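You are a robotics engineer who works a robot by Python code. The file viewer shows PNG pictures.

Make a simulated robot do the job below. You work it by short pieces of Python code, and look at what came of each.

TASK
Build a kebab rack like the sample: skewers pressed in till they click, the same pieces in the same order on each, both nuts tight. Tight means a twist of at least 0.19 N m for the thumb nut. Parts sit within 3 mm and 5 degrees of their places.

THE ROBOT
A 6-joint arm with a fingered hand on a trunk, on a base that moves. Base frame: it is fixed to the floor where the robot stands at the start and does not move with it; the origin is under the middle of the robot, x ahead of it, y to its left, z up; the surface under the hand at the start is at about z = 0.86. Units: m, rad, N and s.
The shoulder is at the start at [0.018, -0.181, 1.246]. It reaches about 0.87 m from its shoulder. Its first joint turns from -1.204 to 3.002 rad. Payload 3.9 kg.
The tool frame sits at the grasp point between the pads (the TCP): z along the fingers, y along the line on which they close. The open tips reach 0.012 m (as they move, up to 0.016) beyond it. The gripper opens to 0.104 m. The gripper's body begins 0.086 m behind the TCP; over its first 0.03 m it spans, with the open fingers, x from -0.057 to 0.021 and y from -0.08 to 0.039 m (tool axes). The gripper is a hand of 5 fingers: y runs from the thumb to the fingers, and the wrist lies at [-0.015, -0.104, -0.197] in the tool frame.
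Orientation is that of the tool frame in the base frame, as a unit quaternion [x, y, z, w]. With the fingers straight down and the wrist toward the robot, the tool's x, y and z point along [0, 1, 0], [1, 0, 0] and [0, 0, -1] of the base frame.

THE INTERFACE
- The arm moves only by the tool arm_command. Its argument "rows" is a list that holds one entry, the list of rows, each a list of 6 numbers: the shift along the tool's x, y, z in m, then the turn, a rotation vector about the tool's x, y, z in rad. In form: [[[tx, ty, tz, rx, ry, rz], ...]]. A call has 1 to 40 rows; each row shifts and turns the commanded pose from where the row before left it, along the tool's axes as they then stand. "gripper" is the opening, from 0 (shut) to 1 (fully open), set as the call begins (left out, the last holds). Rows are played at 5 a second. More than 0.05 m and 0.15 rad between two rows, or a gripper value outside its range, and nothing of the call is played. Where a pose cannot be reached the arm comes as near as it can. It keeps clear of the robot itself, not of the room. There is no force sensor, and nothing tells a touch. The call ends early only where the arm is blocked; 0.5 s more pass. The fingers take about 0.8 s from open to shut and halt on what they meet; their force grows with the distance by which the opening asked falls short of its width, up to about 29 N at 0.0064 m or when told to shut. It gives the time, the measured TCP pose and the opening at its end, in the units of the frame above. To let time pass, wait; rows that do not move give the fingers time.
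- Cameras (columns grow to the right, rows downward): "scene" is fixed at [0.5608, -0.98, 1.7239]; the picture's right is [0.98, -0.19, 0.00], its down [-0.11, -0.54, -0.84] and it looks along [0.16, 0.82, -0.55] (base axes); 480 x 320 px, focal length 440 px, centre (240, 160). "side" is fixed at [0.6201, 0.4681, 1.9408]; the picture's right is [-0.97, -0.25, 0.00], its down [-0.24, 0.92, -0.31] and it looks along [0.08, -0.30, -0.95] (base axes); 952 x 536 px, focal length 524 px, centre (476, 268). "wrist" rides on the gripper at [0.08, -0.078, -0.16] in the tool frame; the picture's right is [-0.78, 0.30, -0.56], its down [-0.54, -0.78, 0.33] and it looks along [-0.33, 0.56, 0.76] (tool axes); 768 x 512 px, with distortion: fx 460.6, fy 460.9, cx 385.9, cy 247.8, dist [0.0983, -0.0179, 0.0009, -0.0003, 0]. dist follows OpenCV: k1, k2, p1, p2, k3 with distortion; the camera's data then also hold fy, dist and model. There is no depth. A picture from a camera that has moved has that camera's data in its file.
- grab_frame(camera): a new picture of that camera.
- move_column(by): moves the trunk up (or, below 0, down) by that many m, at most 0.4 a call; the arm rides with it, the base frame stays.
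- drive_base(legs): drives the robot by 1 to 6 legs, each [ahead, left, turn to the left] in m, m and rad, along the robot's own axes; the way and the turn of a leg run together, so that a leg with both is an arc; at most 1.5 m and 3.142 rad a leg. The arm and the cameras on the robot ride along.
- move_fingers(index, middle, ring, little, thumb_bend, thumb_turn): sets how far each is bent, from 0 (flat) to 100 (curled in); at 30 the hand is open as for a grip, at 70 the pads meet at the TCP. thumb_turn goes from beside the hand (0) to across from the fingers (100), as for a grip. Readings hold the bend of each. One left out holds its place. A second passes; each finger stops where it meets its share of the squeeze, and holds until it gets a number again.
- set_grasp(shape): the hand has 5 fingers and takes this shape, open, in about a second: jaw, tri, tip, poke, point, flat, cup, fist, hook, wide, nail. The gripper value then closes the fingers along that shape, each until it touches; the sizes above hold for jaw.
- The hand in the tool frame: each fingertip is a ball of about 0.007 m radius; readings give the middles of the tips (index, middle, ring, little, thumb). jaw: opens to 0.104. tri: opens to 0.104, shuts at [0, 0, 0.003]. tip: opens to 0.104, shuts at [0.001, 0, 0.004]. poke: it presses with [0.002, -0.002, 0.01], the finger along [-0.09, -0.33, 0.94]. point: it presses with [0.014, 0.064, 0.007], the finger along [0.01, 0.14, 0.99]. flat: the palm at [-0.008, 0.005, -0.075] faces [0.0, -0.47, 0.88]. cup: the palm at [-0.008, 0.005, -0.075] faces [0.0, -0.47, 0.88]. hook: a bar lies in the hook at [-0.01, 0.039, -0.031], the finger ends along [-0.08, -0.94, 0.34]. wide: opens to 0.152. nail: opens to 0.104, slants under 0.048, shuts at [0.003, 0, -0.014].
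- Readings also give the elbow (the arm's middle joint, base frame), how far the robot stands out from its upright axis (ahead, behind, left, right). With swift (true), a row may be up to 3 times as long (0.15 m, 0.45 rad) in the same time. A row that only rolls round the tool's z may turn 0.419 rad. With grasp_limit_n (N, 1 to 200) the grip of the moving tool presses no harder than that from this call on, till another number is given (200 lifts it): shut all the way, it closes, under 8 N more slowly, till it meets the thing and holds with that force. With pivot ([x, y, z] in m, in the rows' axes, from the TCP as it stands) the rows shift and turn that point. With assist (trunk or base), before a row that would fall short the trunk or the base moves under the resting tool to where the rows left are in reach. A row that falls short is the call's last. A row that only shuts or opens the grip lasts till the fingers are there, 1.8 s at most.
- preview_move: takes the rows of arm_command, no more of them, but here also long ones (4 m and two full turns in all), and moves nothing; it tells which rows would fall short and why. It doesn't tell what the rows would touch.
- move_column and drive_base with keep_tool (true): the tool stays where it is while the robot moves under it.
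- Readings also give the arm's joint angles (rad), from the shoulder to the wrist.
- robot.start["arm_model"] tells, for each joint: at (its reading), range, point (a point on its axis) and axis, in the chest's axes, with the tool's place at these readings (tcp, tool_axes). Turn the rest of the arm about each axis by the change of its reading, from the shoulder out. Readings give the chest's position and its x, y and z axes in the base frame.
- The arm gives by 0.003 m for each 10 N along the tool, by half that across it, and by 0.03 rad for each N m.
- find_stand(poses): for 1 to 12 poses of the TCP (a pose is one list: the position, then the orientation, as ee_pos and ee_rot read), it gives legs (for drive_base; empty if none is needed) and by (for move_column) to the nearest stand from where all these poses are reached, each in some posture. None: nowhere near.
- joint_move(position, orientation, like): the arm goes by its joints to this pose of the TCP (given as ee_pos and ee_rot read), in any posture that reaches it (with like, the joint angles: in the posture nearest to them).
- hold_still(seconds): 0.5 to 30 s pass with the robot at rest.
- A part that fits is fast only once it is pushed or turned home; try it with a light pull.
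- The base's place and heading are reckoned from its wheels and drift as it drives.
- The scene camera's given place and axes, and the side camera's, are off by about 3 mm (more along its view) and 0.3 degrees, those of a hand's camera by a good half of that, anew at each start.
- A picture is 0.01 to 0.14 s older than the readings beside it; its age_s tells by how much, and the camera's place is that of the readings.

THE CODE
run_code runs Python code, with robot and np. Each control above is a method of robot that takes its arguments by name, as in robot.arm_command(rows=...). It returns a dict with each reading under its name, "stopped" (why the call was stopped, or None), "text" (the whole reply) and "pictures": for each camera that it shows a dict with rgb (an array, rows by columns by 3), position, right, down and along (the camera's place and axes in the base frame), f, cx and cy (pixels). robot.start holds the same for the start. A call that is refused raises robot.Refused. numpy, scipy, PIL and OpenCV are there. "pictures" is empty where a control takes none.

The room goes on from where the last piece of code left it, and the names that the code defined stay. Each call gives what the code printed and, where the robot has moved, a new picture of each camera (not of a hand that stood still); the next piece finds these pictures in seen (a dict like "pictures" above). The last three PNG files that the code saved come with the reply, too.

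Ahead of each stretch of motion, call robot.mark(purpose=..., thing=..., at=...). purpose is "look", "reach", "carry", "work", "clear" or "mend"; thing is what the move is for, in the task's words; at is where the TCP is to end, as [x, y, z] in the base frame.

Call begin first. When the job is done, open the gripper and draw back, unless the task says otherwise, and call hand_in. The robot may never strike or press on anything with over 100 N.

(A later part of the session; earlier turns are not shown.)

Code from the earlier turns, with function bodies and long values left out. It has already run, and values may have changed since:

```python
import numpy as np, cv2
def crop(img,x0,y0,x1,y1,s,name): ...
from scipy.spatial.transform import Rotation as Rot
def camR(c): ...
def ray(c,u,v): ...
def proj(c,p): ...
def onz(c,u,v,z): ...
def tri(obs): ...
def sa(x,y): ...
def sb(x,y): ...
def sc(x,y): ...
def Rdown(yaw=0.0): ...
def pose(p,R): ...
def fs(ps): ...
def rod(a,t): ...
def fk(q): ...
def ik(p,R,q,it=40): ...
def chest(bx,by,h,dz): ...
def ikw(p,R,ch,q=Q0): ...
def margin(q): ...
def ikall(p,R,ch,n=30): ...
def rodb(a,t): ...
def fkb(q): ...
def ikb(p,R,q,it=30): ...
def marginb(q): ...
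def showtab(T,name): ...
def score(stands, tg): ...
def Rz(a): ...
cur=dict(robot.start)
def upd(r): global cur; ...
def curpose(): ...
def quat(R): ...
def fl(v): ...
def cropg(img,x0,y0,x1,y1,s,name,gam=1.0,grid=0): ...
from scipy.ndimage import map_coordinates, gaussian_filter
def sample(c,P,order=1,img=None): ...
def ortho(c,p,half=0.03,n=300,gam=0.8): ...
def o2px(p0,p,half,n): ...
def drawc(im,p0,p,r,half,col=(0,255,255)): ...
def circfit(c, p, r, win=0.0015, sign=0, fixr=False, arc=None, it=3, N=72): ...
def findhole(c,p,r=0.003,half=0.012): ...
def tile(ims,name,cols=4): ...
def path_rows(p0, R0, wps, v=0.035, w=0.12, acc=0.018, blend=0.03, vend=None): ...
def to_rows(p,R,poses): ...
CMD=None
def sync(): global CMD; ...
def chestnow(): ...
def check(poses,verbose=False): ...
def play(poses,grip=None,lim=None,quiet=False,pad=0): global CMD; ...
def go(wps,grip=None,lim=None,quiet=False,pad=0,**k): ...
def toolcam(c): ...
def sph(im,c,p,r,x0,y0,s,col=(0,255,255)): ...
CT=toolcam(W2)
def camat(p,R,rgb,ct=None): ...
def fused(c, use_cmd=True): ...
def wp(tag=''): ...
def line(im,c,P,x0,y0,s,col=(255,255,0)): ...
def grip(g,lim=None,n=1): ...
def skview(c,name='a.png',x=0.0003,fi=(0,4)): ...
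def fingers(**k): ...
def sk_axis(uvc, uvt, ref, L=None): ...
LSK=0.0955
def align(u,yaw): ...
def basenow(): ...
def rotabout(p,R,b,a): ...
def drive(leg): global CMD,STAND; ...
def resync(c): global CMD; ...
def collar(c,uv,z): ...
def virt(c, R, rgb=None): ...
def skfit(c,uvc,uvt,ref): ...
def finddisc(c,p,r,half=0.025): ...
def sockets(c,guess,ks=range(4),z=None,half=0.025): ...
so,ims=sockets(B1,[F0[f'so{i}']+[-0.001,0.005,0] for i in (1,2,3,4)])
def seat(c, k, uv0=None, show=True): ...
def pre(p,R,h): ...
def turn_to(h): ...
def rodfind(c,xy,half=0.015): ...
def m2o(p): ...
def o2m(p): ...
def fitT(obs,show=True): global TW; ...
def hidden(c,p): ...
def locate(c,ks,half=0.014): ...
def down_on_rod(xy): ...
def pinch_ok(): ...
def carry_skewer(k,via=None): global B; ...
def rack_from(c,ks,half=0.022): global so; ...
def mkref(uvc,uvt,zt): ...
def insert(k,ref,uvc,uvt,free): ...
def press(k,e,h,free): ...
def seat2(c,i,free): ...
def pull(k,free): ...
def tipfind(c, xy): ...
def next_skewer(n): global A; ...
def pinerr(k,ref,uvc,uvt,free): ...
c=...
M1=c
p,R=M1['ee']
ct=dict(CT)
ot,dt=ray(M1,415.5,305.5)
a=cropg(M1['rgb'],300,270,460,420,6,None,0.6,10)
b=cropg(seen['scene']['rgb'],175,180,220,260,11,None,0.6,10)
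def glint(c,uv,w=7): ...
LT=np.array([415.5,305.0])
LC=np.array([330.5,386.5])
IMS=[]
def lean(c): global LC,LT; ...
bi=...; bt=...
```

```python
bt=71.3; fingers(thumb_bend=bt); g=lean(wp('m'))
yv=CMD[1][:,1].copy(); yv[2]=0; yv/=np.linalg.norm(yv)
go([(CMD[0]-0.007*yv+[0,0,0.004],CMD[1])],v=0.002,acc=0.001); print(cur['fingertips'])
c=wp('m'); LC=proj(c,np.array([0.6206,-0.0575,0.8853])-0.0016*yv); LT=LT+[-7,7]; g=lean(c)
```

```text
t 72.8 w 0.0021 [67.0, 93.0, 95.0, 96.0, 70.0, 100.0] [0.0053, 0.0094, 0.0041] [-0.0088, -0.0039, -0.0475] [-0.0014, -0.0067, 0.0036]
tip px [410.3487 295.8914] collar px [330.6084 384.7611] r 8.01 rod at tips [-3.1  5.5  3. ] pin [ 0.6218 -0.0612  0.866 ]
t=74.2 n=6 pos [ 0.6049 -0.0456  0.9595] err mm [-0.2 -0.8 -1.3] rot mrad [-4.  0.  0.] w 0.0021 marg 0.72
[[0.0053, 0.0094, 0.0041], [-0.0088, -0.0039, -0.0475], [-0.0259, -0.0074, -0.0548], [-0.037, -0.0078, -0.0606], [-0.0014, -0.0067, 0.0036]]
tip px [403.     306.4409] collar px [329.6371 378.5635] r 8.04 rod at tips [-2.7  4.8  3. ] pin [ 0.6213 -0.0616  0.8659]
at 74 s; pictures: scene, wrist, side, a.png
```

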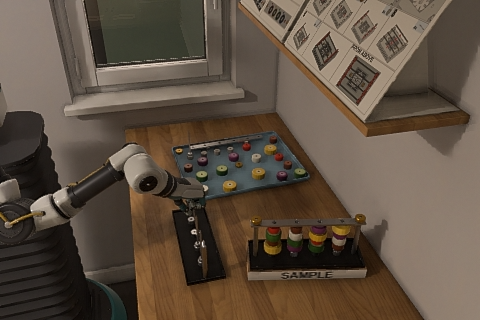

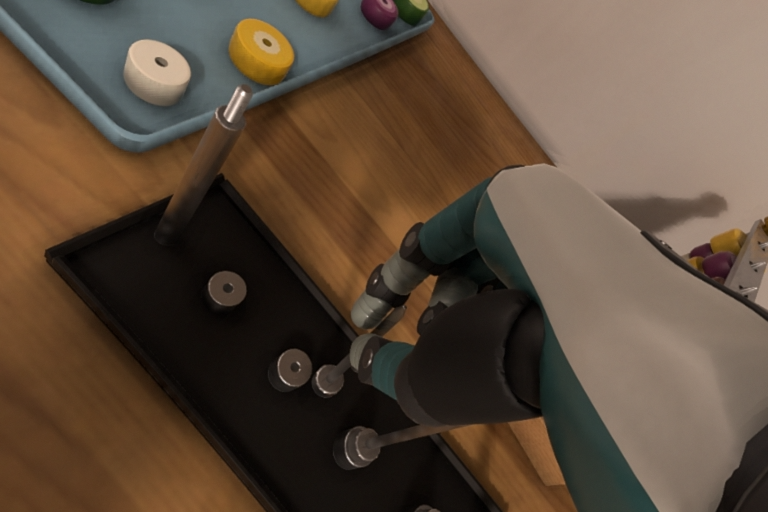

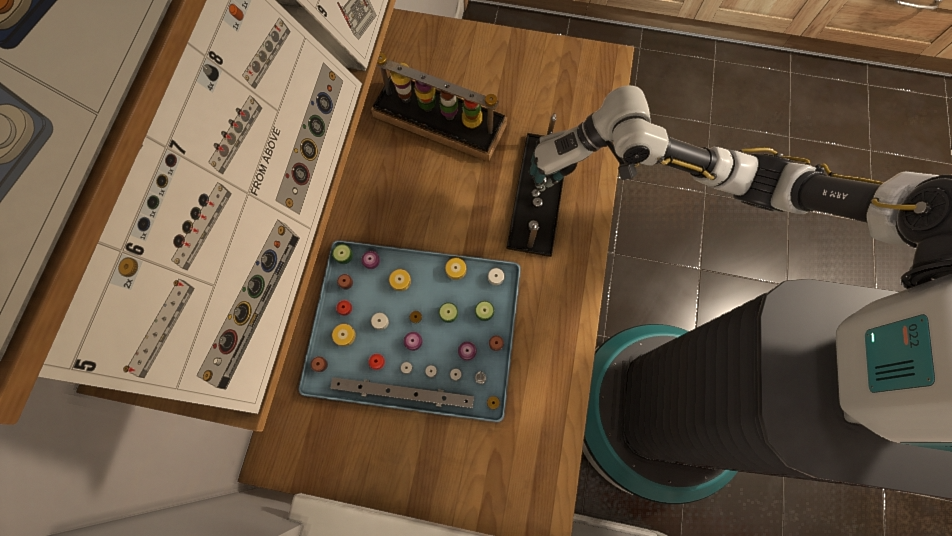

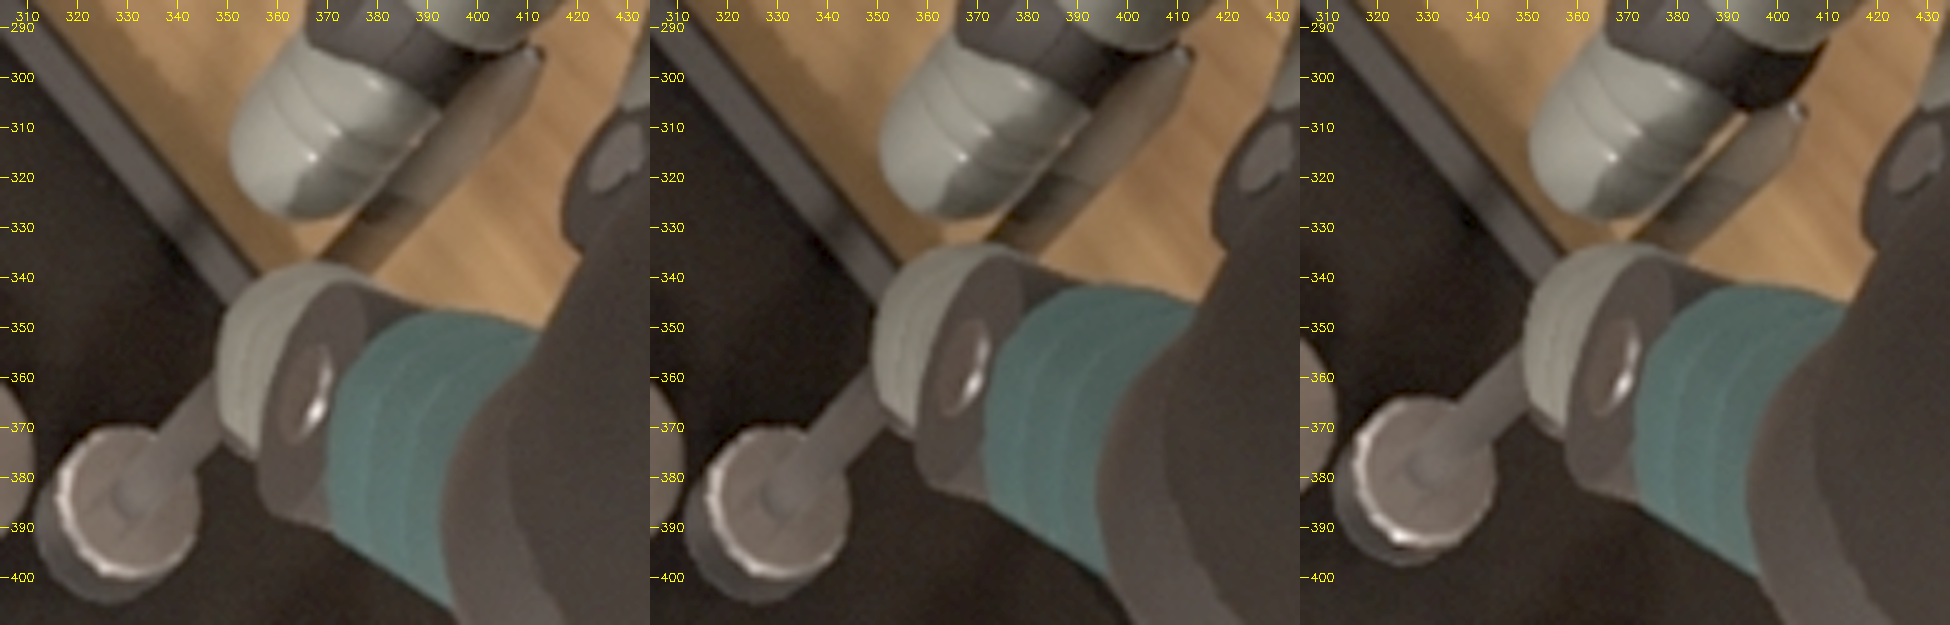

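```python
go([(CMD[0]-0.008*yv+[0,0,-0.004],CMD[1])],v=0.002,acc=0.001); print(cur['fingertips'])
c=wp('m'); LC=proj(c,np.array([0.6206,-0.0575,0.8853])-0.0036*yv); LT=LT+[3,3]
cropg(c['rgb'],290,280,440,410,6,'b.png',0.6,10); g=lean(c)
```

```text
t=75.5 n=6 pos [ 0.5972 -0.049   0.9555] err mm [-0.7 -0.6 -1.3] rot mrad [-4.  0.  0.] w 0.0022 marg 0.73
[[0.0053, 0.0094, 0.0041], [-0.0088, -0.0039, -0.0475], [-0.0259, -0.0074, -0.0548], [-0.037, -0.0078, -0.0606], [-0.0014, -0.0067, 0.0036]]
tip px [399.1888 314.1049] collar px [335.8753 367.3209] r 7.95 rod at tips [-1.7  1.9  3. ] pin [ 0.6217 -0.0612  0.8662]
at 76 s; pictures: scene, wrist, side, b.png, a.png
```

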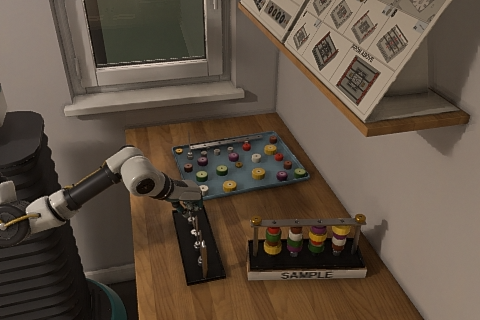

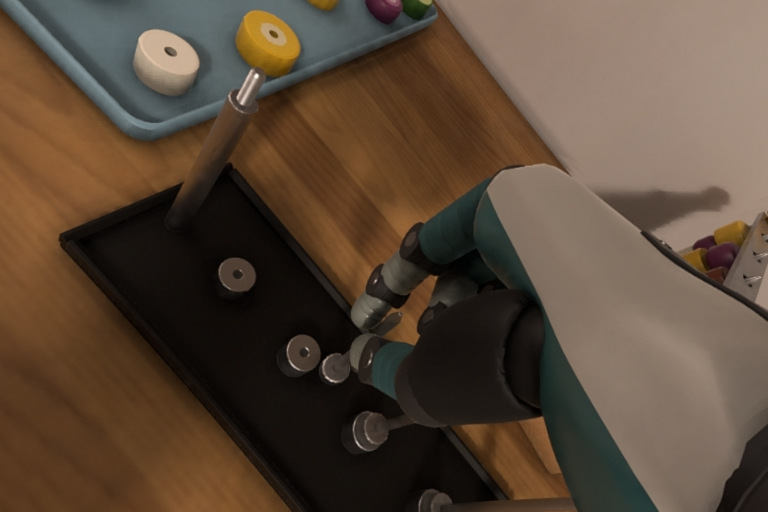

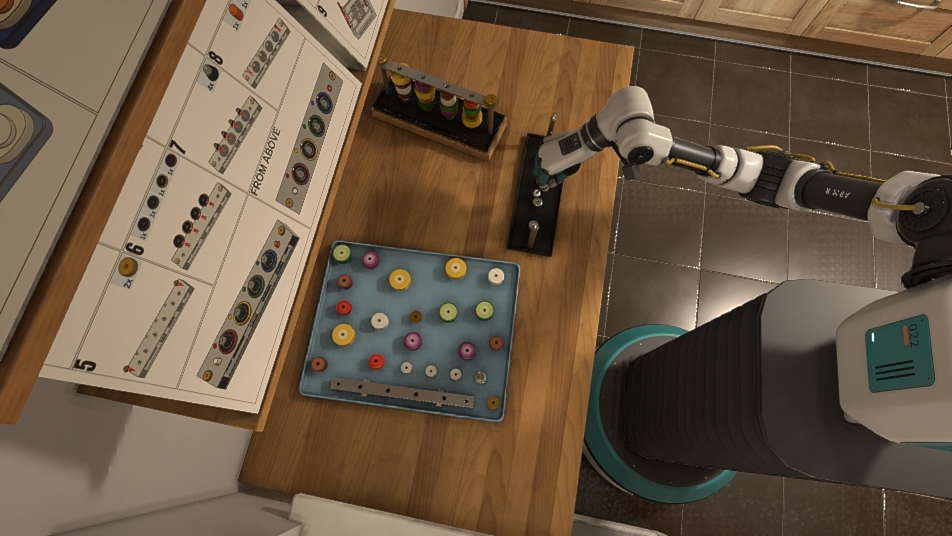

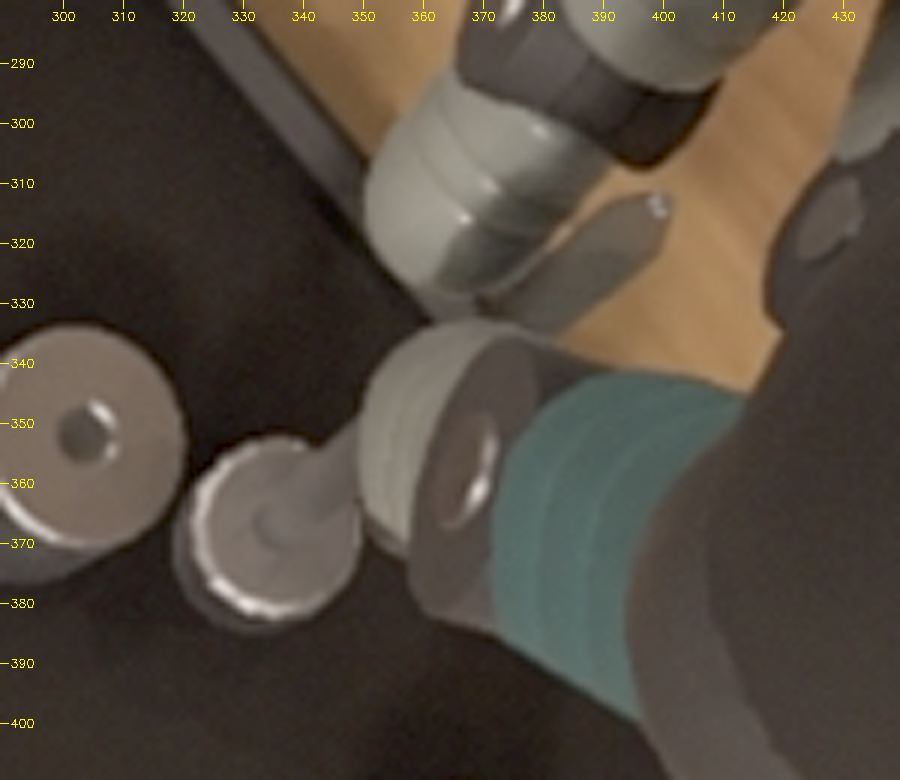

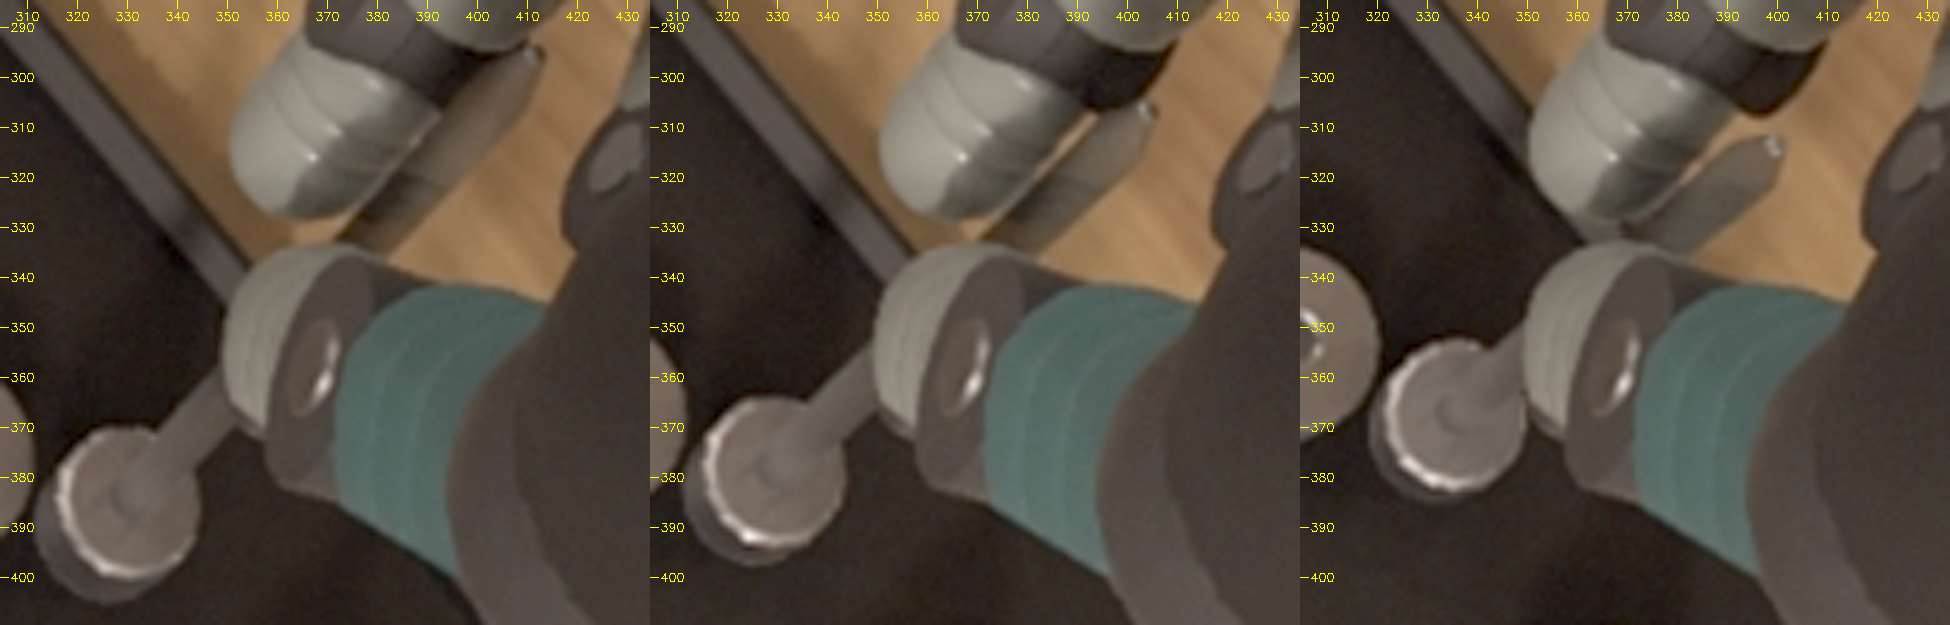

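```python
bt=71.0; fingers(thumb_bend=bt); g=lean(wp('m'))
```

```text
t 76.4 w 0.0022 [67.0, 93.0, 95.0, 96.0, 70.0, 100.0] [0.0053, 0.0094, 0.0041] [-0.0088, -0.0039, -0.0475] [-0.0014, -0.0067, 0.0036]
tip px [399.2825 313.8912] collar px [335.554  366.9215] r 7.97 rod at tips [-1.6  2.   3. ] pin [ 0.6218 -0.061   0.8662]
at 76 s; pictures: scene, wrist, side, a.png
```

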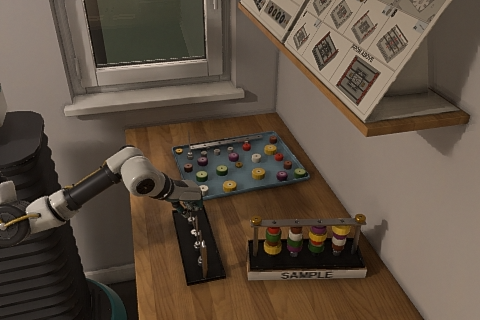

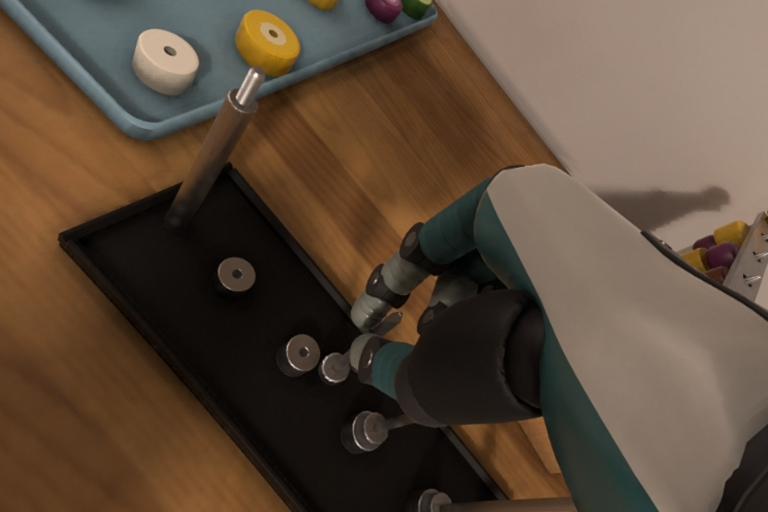

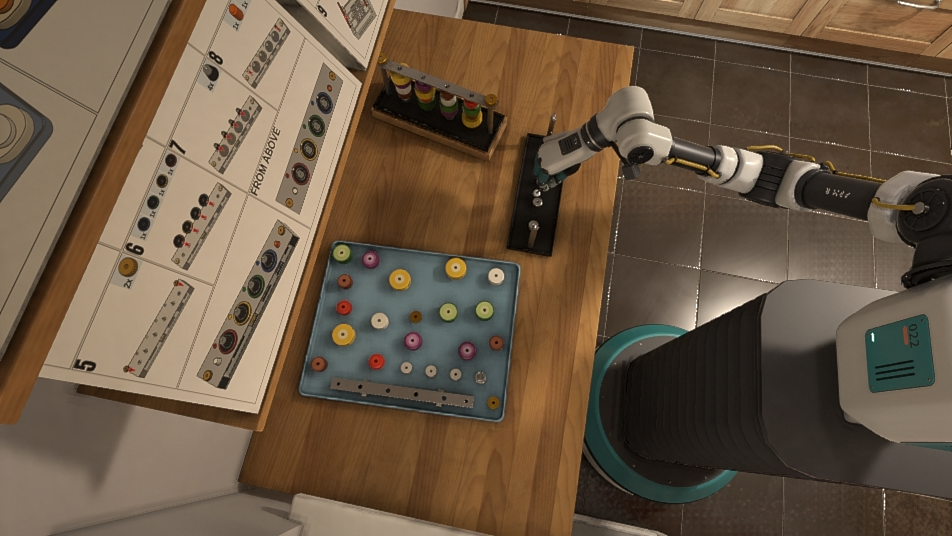

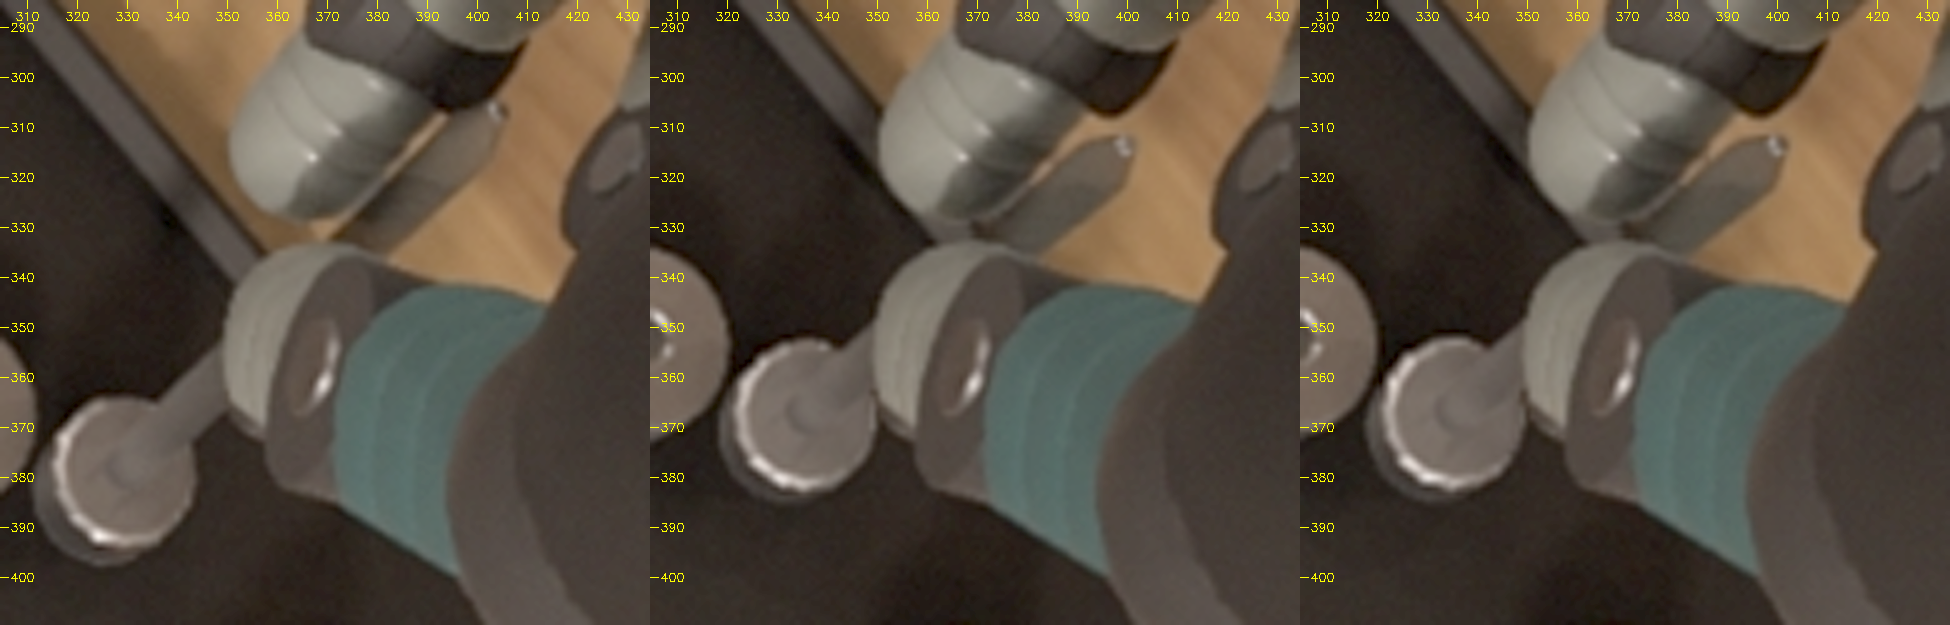

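```python
r=upd(robot.arm_command(rows=[[[0.]*6]],grasp_limit_n=3)); print(r['shape'],r['fingertips'])
fingers(thumb_bend=72.6); g=lean(wp('m'))
```

```text
fingers [[0.0053, 0.0094, 0.0041], [-0.0088, -0.0039, -0.0475], [-0.0259, -0.0074, -0.0548], [-0.037, -0.0078, -0.0606], [-0.0014, -0.0067, 0.0036]]
t 77.6 w 0.0018 [67.0, 93.0, 95.0, 96.0, 71.0, 100.0] [0.0053, 0.0094, 0.0041] [-0.0088, -0.0039, -0.0475] [-0.0001, -0.005, 0.0028]
tip px [393.403 308.865] collar px [335.7514 366.7312] r 7.97 rod at tips [0.5 2.6 3. ] pin [ 0.6221 -0.0615  0.8663]
at 78 s; pictures: scene, wrist, side, a.png
```

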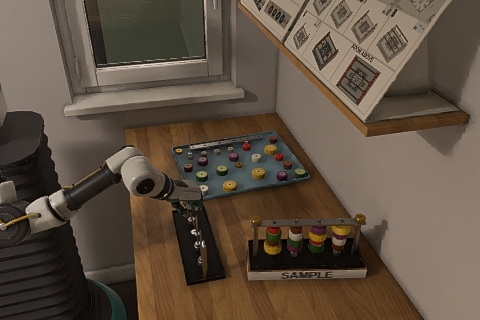

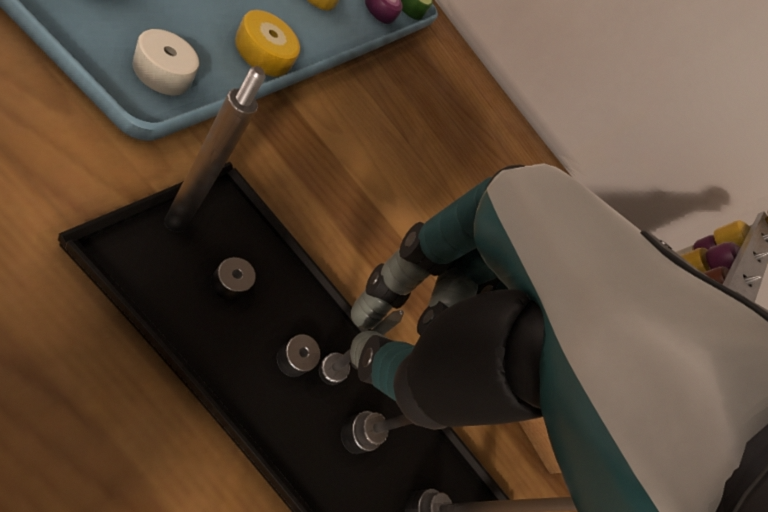

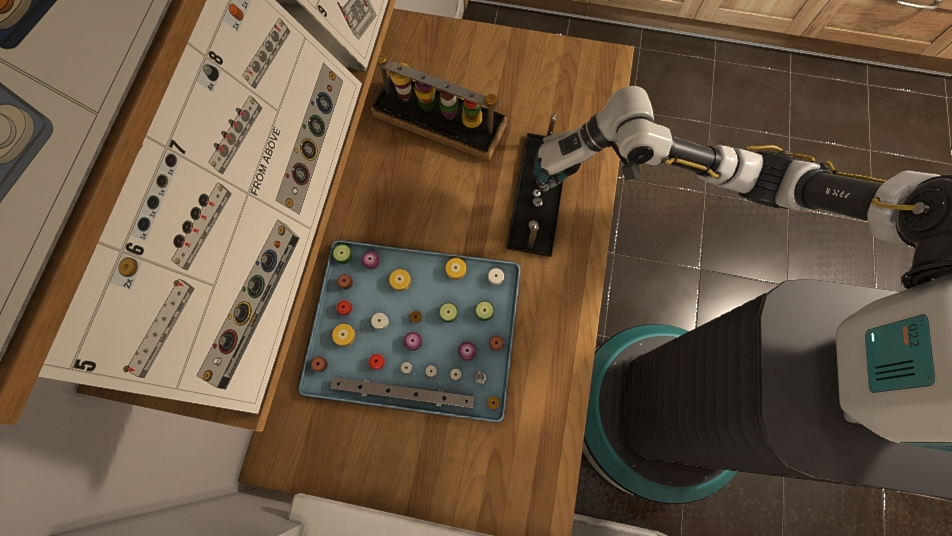

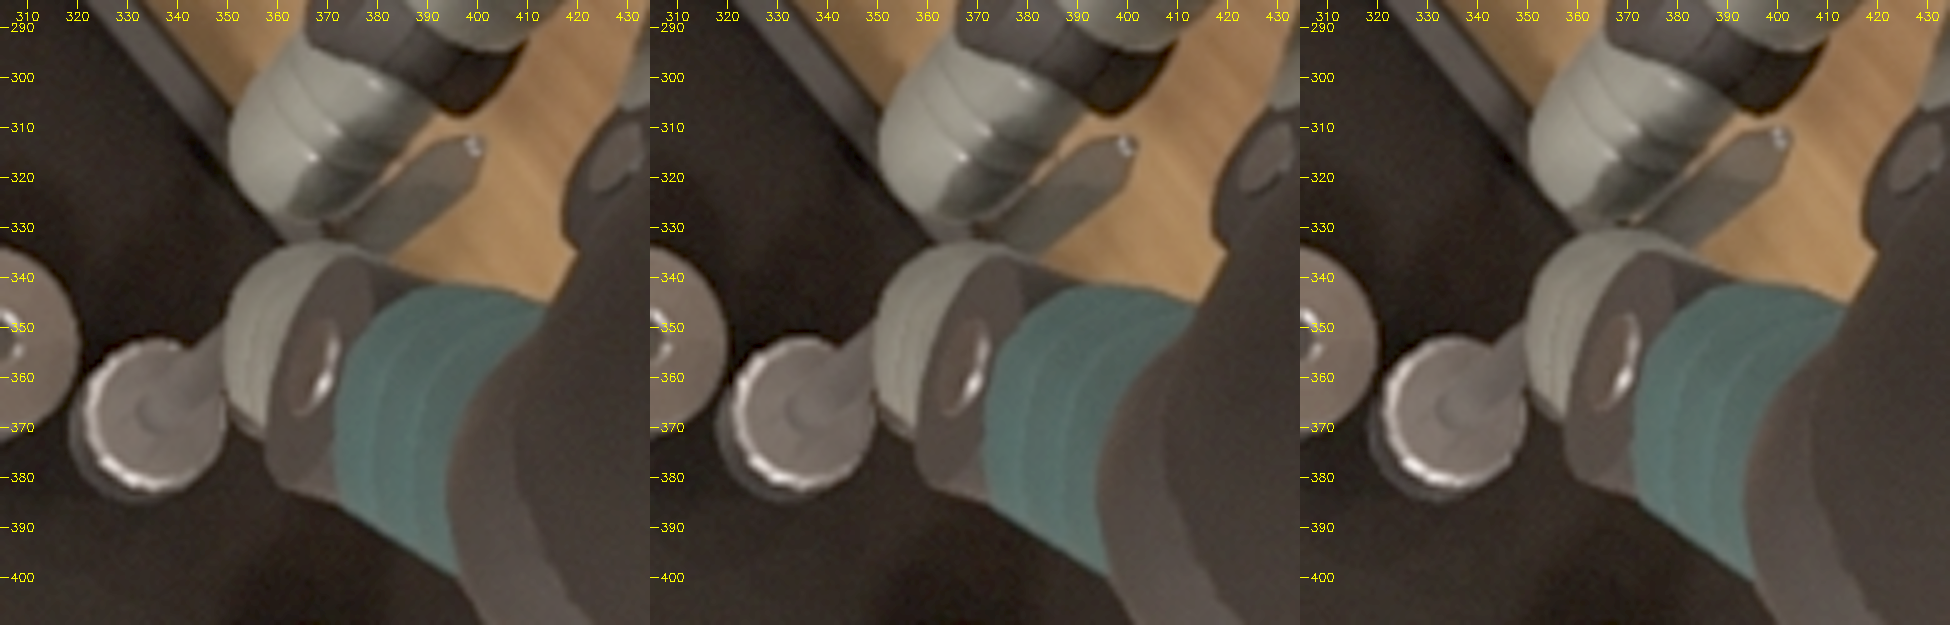

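```python
go([(CMD[0]+[0,0,0.004],CMD[1])],v=0.002,acc=0.001); print(cur['fingertips'])
c=wp('m'); IMS.append(cropg(c['rgb'],305,285,435,410,5,None,0.6,10)); tile(IMS[-2:],'a.png',3)
```

```text
t=78.9 n=4 pos [ 0.5973 -0.0502  0.9594] err mm [-0.6 -1.8 -1.4] rot mrad [-4.  0.  0.] w 0.0003 marg 0.72
[[0.0053, 0.0094, 0.0041], [-0.0088, -0.0039, -0.0475], [-0.0259, -0.0074, -0.0548], [-0.037, -0.0078, -0.0606], [-0.0001, -0.004, 0.0022]]
at 79 s; pictures: scene, wrist, side, a.png
```

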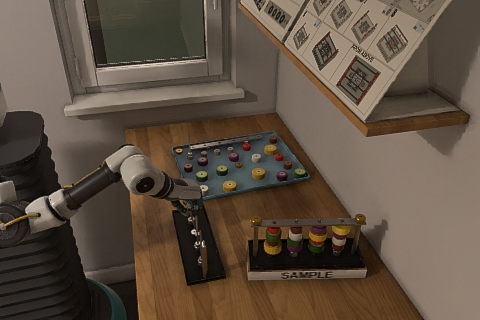

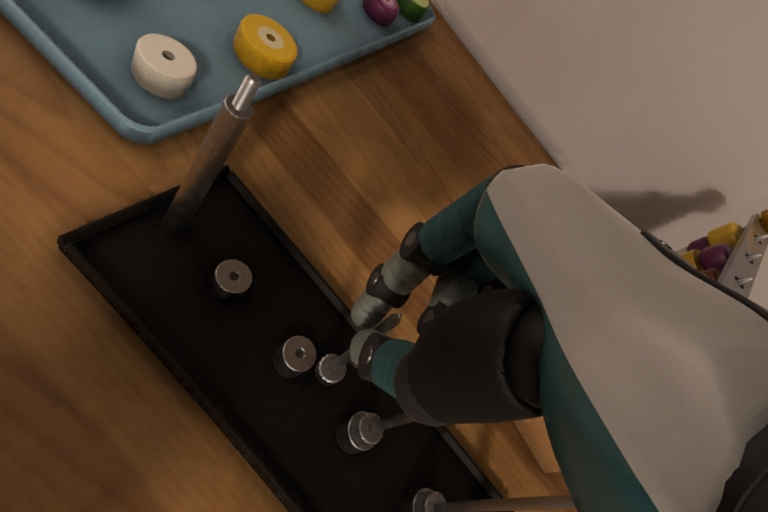

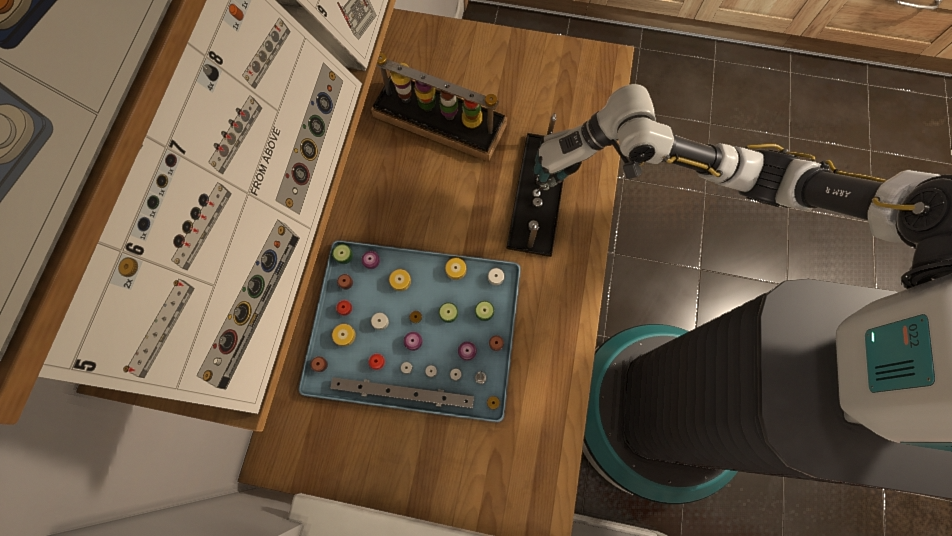

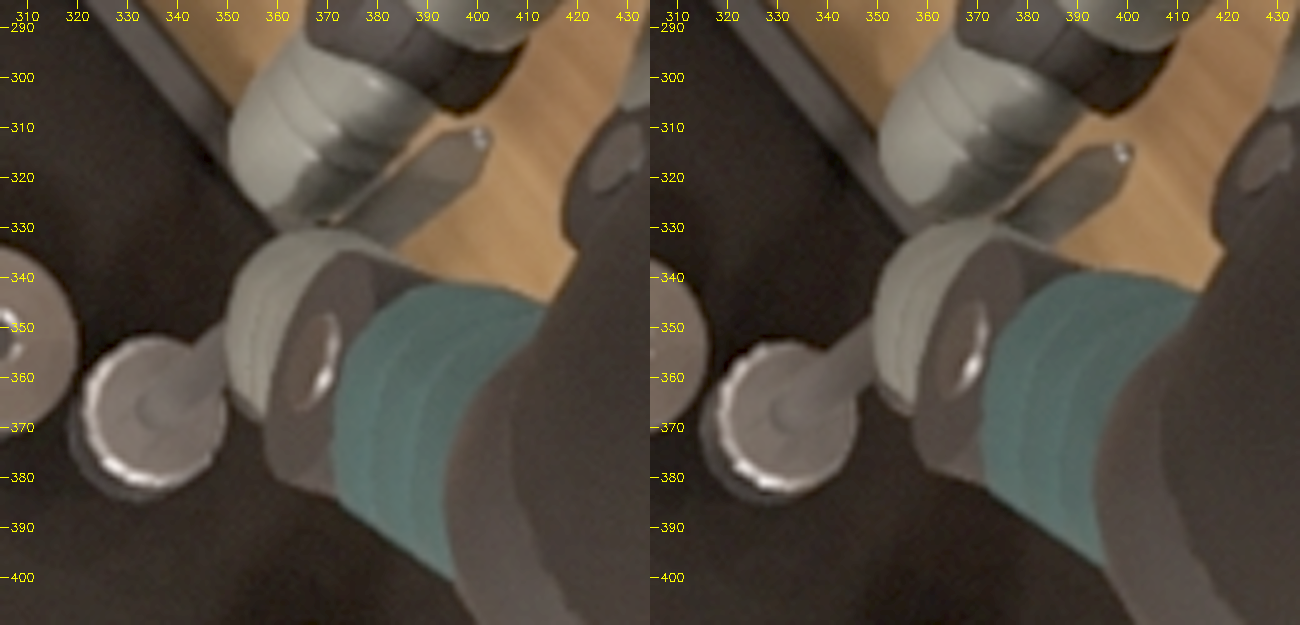

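```python
def glint(c,uv,w=4):
    x0,y0=int(round(uv[0]))-w,int(round(uv[1]))-w; n=2*w+1
    im=c['rgb'][y0-6:y0+n+6,x0-6:x0+n+6].astype(float); g=im[...,2]-0.35*im[...,0]; d=(gaussian_filter(g,0.8)-gaussian_filter(g,2.0))[6:-6,6:-6]
    i,j=np.unravel_index(d.argmax(),d.shape); ww=np.clip(d-0.5*d.max(),0,None); yy,xx=np.mgrid[:n,:n]; ww*=np.hypot(yy-i,xx-j)<3
    return np.array([x0+(ww*xx).sum()/ww.sum(),y0+(ww*yy).sum()/ww.sum()])
LT=np.array([398.7,315]); LC=np.array([331.5,367.5]); g=lean(c)
fingers(thumb_bend=70.8); LT=LT+[-3,2]; c=wp('m'); g=lean(c)
```

```text
tip px [398.675  315.4303] collar px [332.1918 367.6225] r 7.96 rod at tips [-2.2  2.9  3. ] pin [ 0.622  -0.0612  0.8661]
t 79.7 w 0.004 [67.0, 93.0, 95.0, 96.0, 70.0, 100.0] [0.0053, 0.0094, 0.0041] [-0.0088, -0.0039, -0.0475] [-0.0007, -0.0082, 0.0033]
tip px [396.5136 315.9618] collar px [331.1302 368.4421] r 7.96 rod at tips [-1.4  2.2  3. ] pin [ 0.6211 -0.061   0.8661]
at 80 s; pictures: scene, wrist, side, a.png
```

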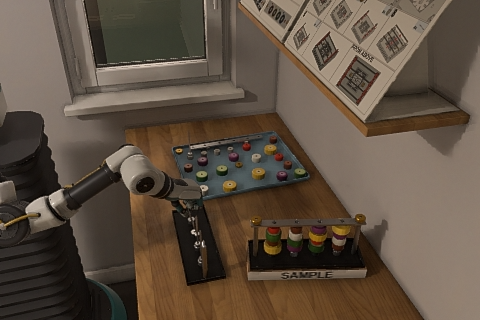

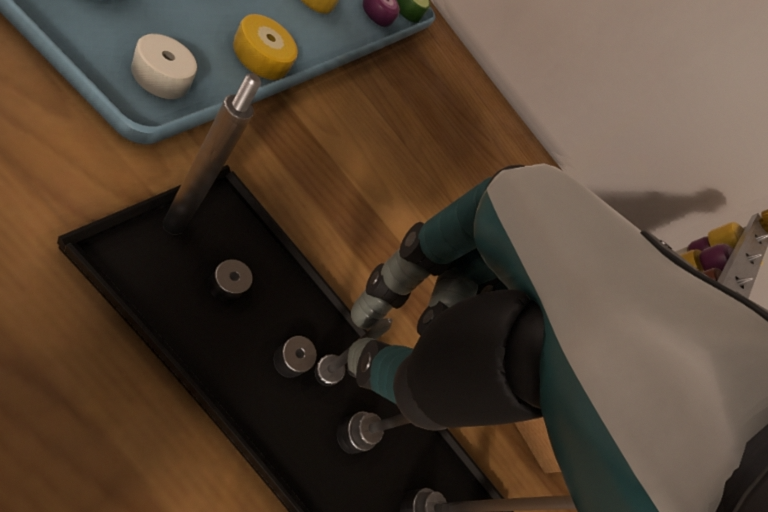

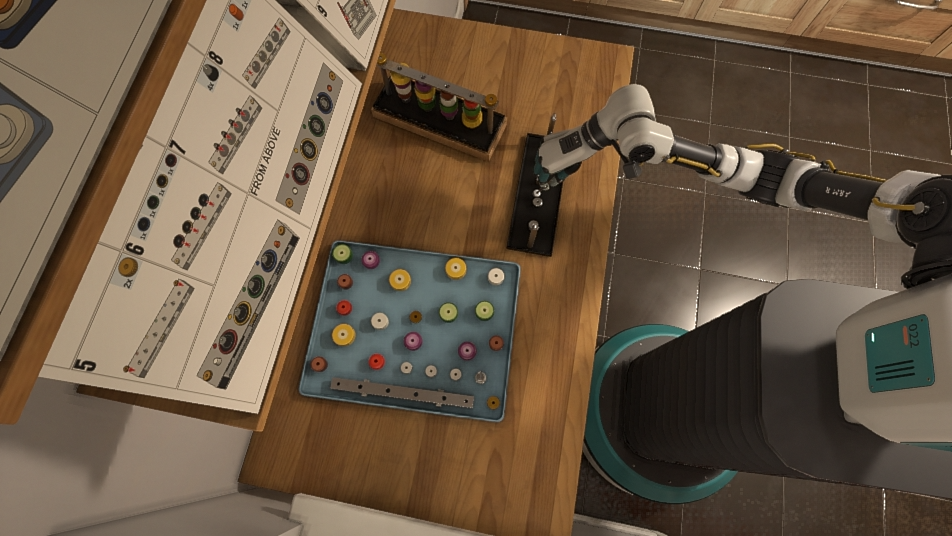

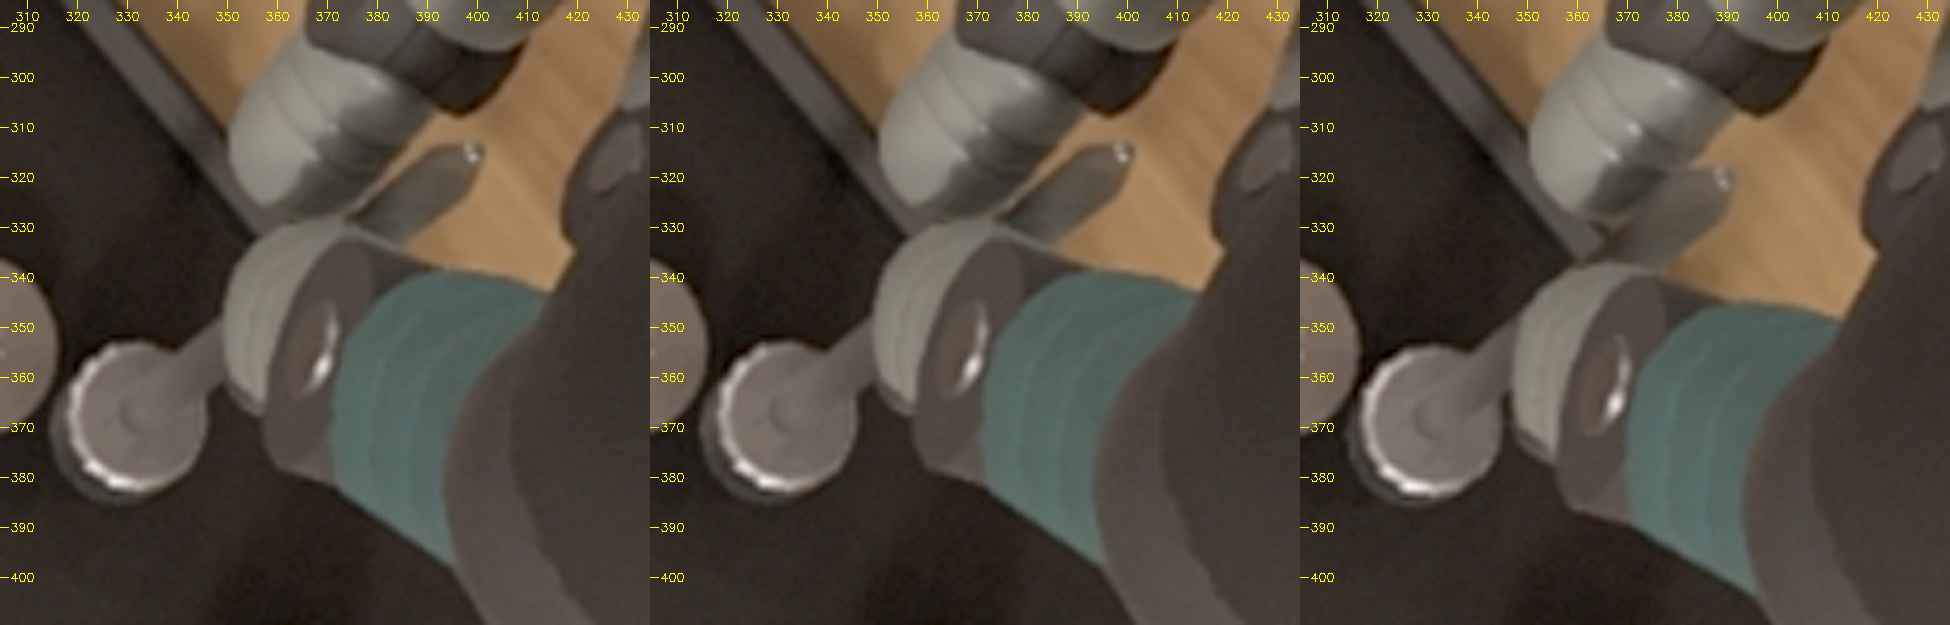

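```python
LT=np.array([389,320.3]); g=lean(c)
r=upd(robot.arm_command(rows=[[[0.]*6]],grasp_limit_n=4))
fingers(index=73,thumb_bend=73); c=wp('m'); g=lean(c); M2=c
go([(CMD[0]+[0,0,0.004],CMD[1])],v=0.002,acc=0.001); print(cur['fingertips'],cur['gripper_width'])
c=wp('m'); IMS.append(cropg(c['rgb'],305,285,435,410,5,None,0.6,10)); tile(IMS[-3:],'a.png',3)
```

```text
tip px [388.9299 320.5424] collar px [331.1579 368.4303] r 7.93 rod at tips [ 0.4 -0.3  3. ] pin [ 0.6219 -0.0611  0.8663]
t 81.1 w 0.0 [70.0, 93.0, 95.0, 96.0, 73.0, 100.0] [0.0056, 0.0067, 0.0032] [-0.0088, -0.0039, -0.0475] [-0.0003, -0.0008, -0.0004]
tip px [385.2105 317.574 ] collar px [329.6548 369.3251] r 7.88 rod at tips [ 2.  -0.2  3. ] pin [ 0.6207 -0.0612  0.8663]
t=82.3 n=4 pos [ 0.5965 -0.0495  0.9627] err mm [-1.4 -1.1 -2.1] rot mrad [-4.  0.  0.] w 0.0 marg 0.71
[[0.0056, 0.0067, 0.0032], [-0.0088, -0.0039, -0.0475], [-0.0259, -0.0074, -0.0548], [-0.037, -0.0078, -0.0606], [0.0004, -0.0015, 0.0019]] 0.0
at 82 s; pictures: scene, wrist, side, a.png
```

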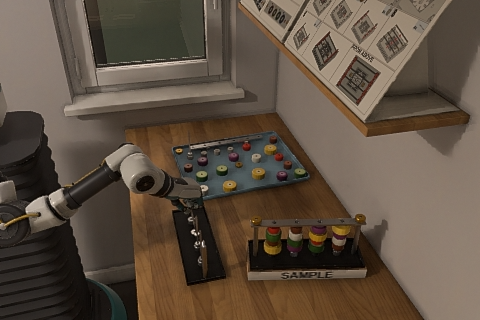

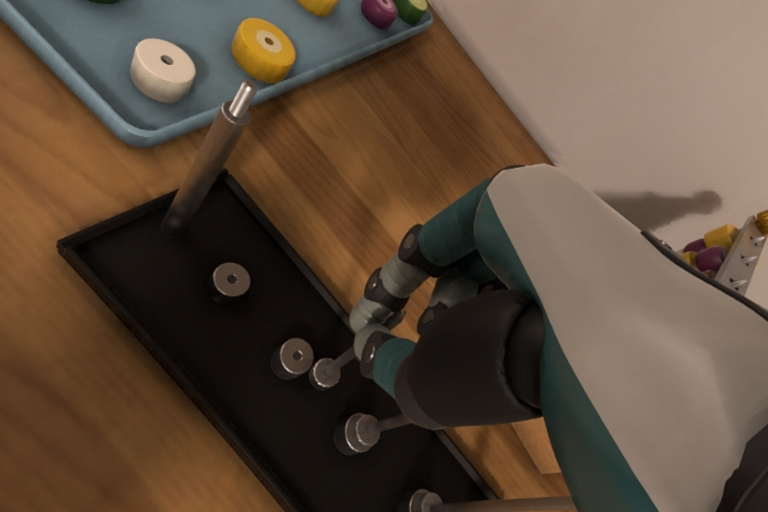

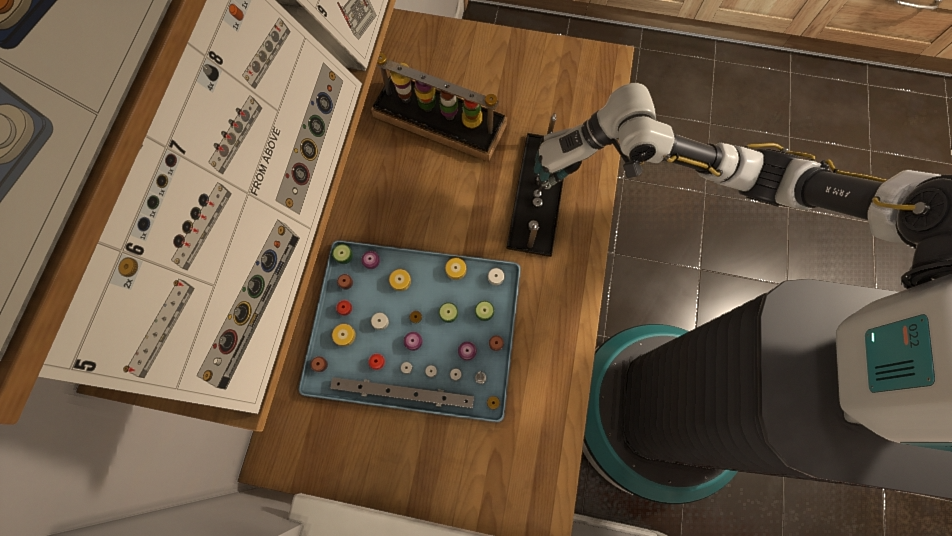

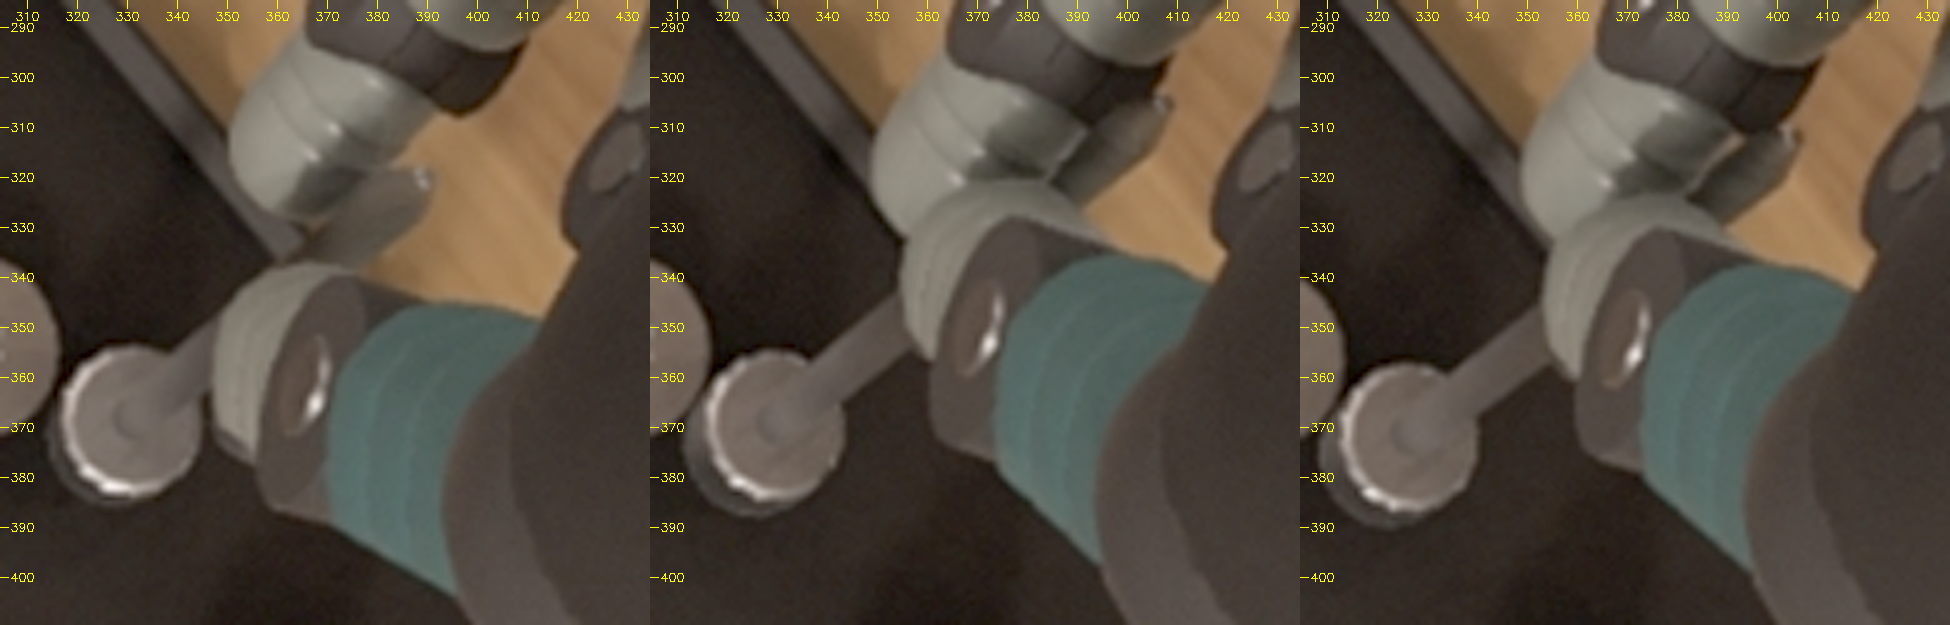

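```python
def lean2(c,lt):
    global LT
    LT=np.array(lt,float); g=lean(c); p,R=c['ee']; cw=onz(c,*LC,0.8853); gw=p+R@g; v=(gw-cw)*(gw[2]-0.866)/(gw[2]-cw[2]); v[2]=0
    xv=R[:,0].copy();xv[2]=0;xv/=np.linalg.norm(xv); yv=np.array([xv[1],-xv[0],0])
    print('  lean mm (tool x,y)',round(v@xv*1000,1),round(v@yv*1000,1),'dir',round(np.degrees(np.arctan2(v@yv,v@xv)))); return g,v,xv,yv
LC=np.array([326,372.]); g,v,xv,yv=lean2(c,(402.5,312))
fingers(index=68.3,thumb_bend=71.6); c=wp('m'); IMS.append(cropg(c['rgb'],305,285,435,410,5,None,0.6,10)); tile(IMS[-2:],'a.png',3)
```

```text
tip px [401.944  311.2877] collar px [326.5723 371.7966] r 8.0 rod at tips [-3.1  5.4  3. ] pin [ 0.6174 -0.0606  0.8658]
  lean mm (tool x,y) 16.1 -6.7 dir -23
t 83.2 w 0.0015 [68.0, 93.0, 95.0, 96.0, 70.0, 100.0] [0.0062, 0.0101, 0.004] [-0.0088, -0.0039, -0.0475] [-0.0003, -0.0064, 0.003]
at 83 s; pictures: scene, wrist, side, a.png
```

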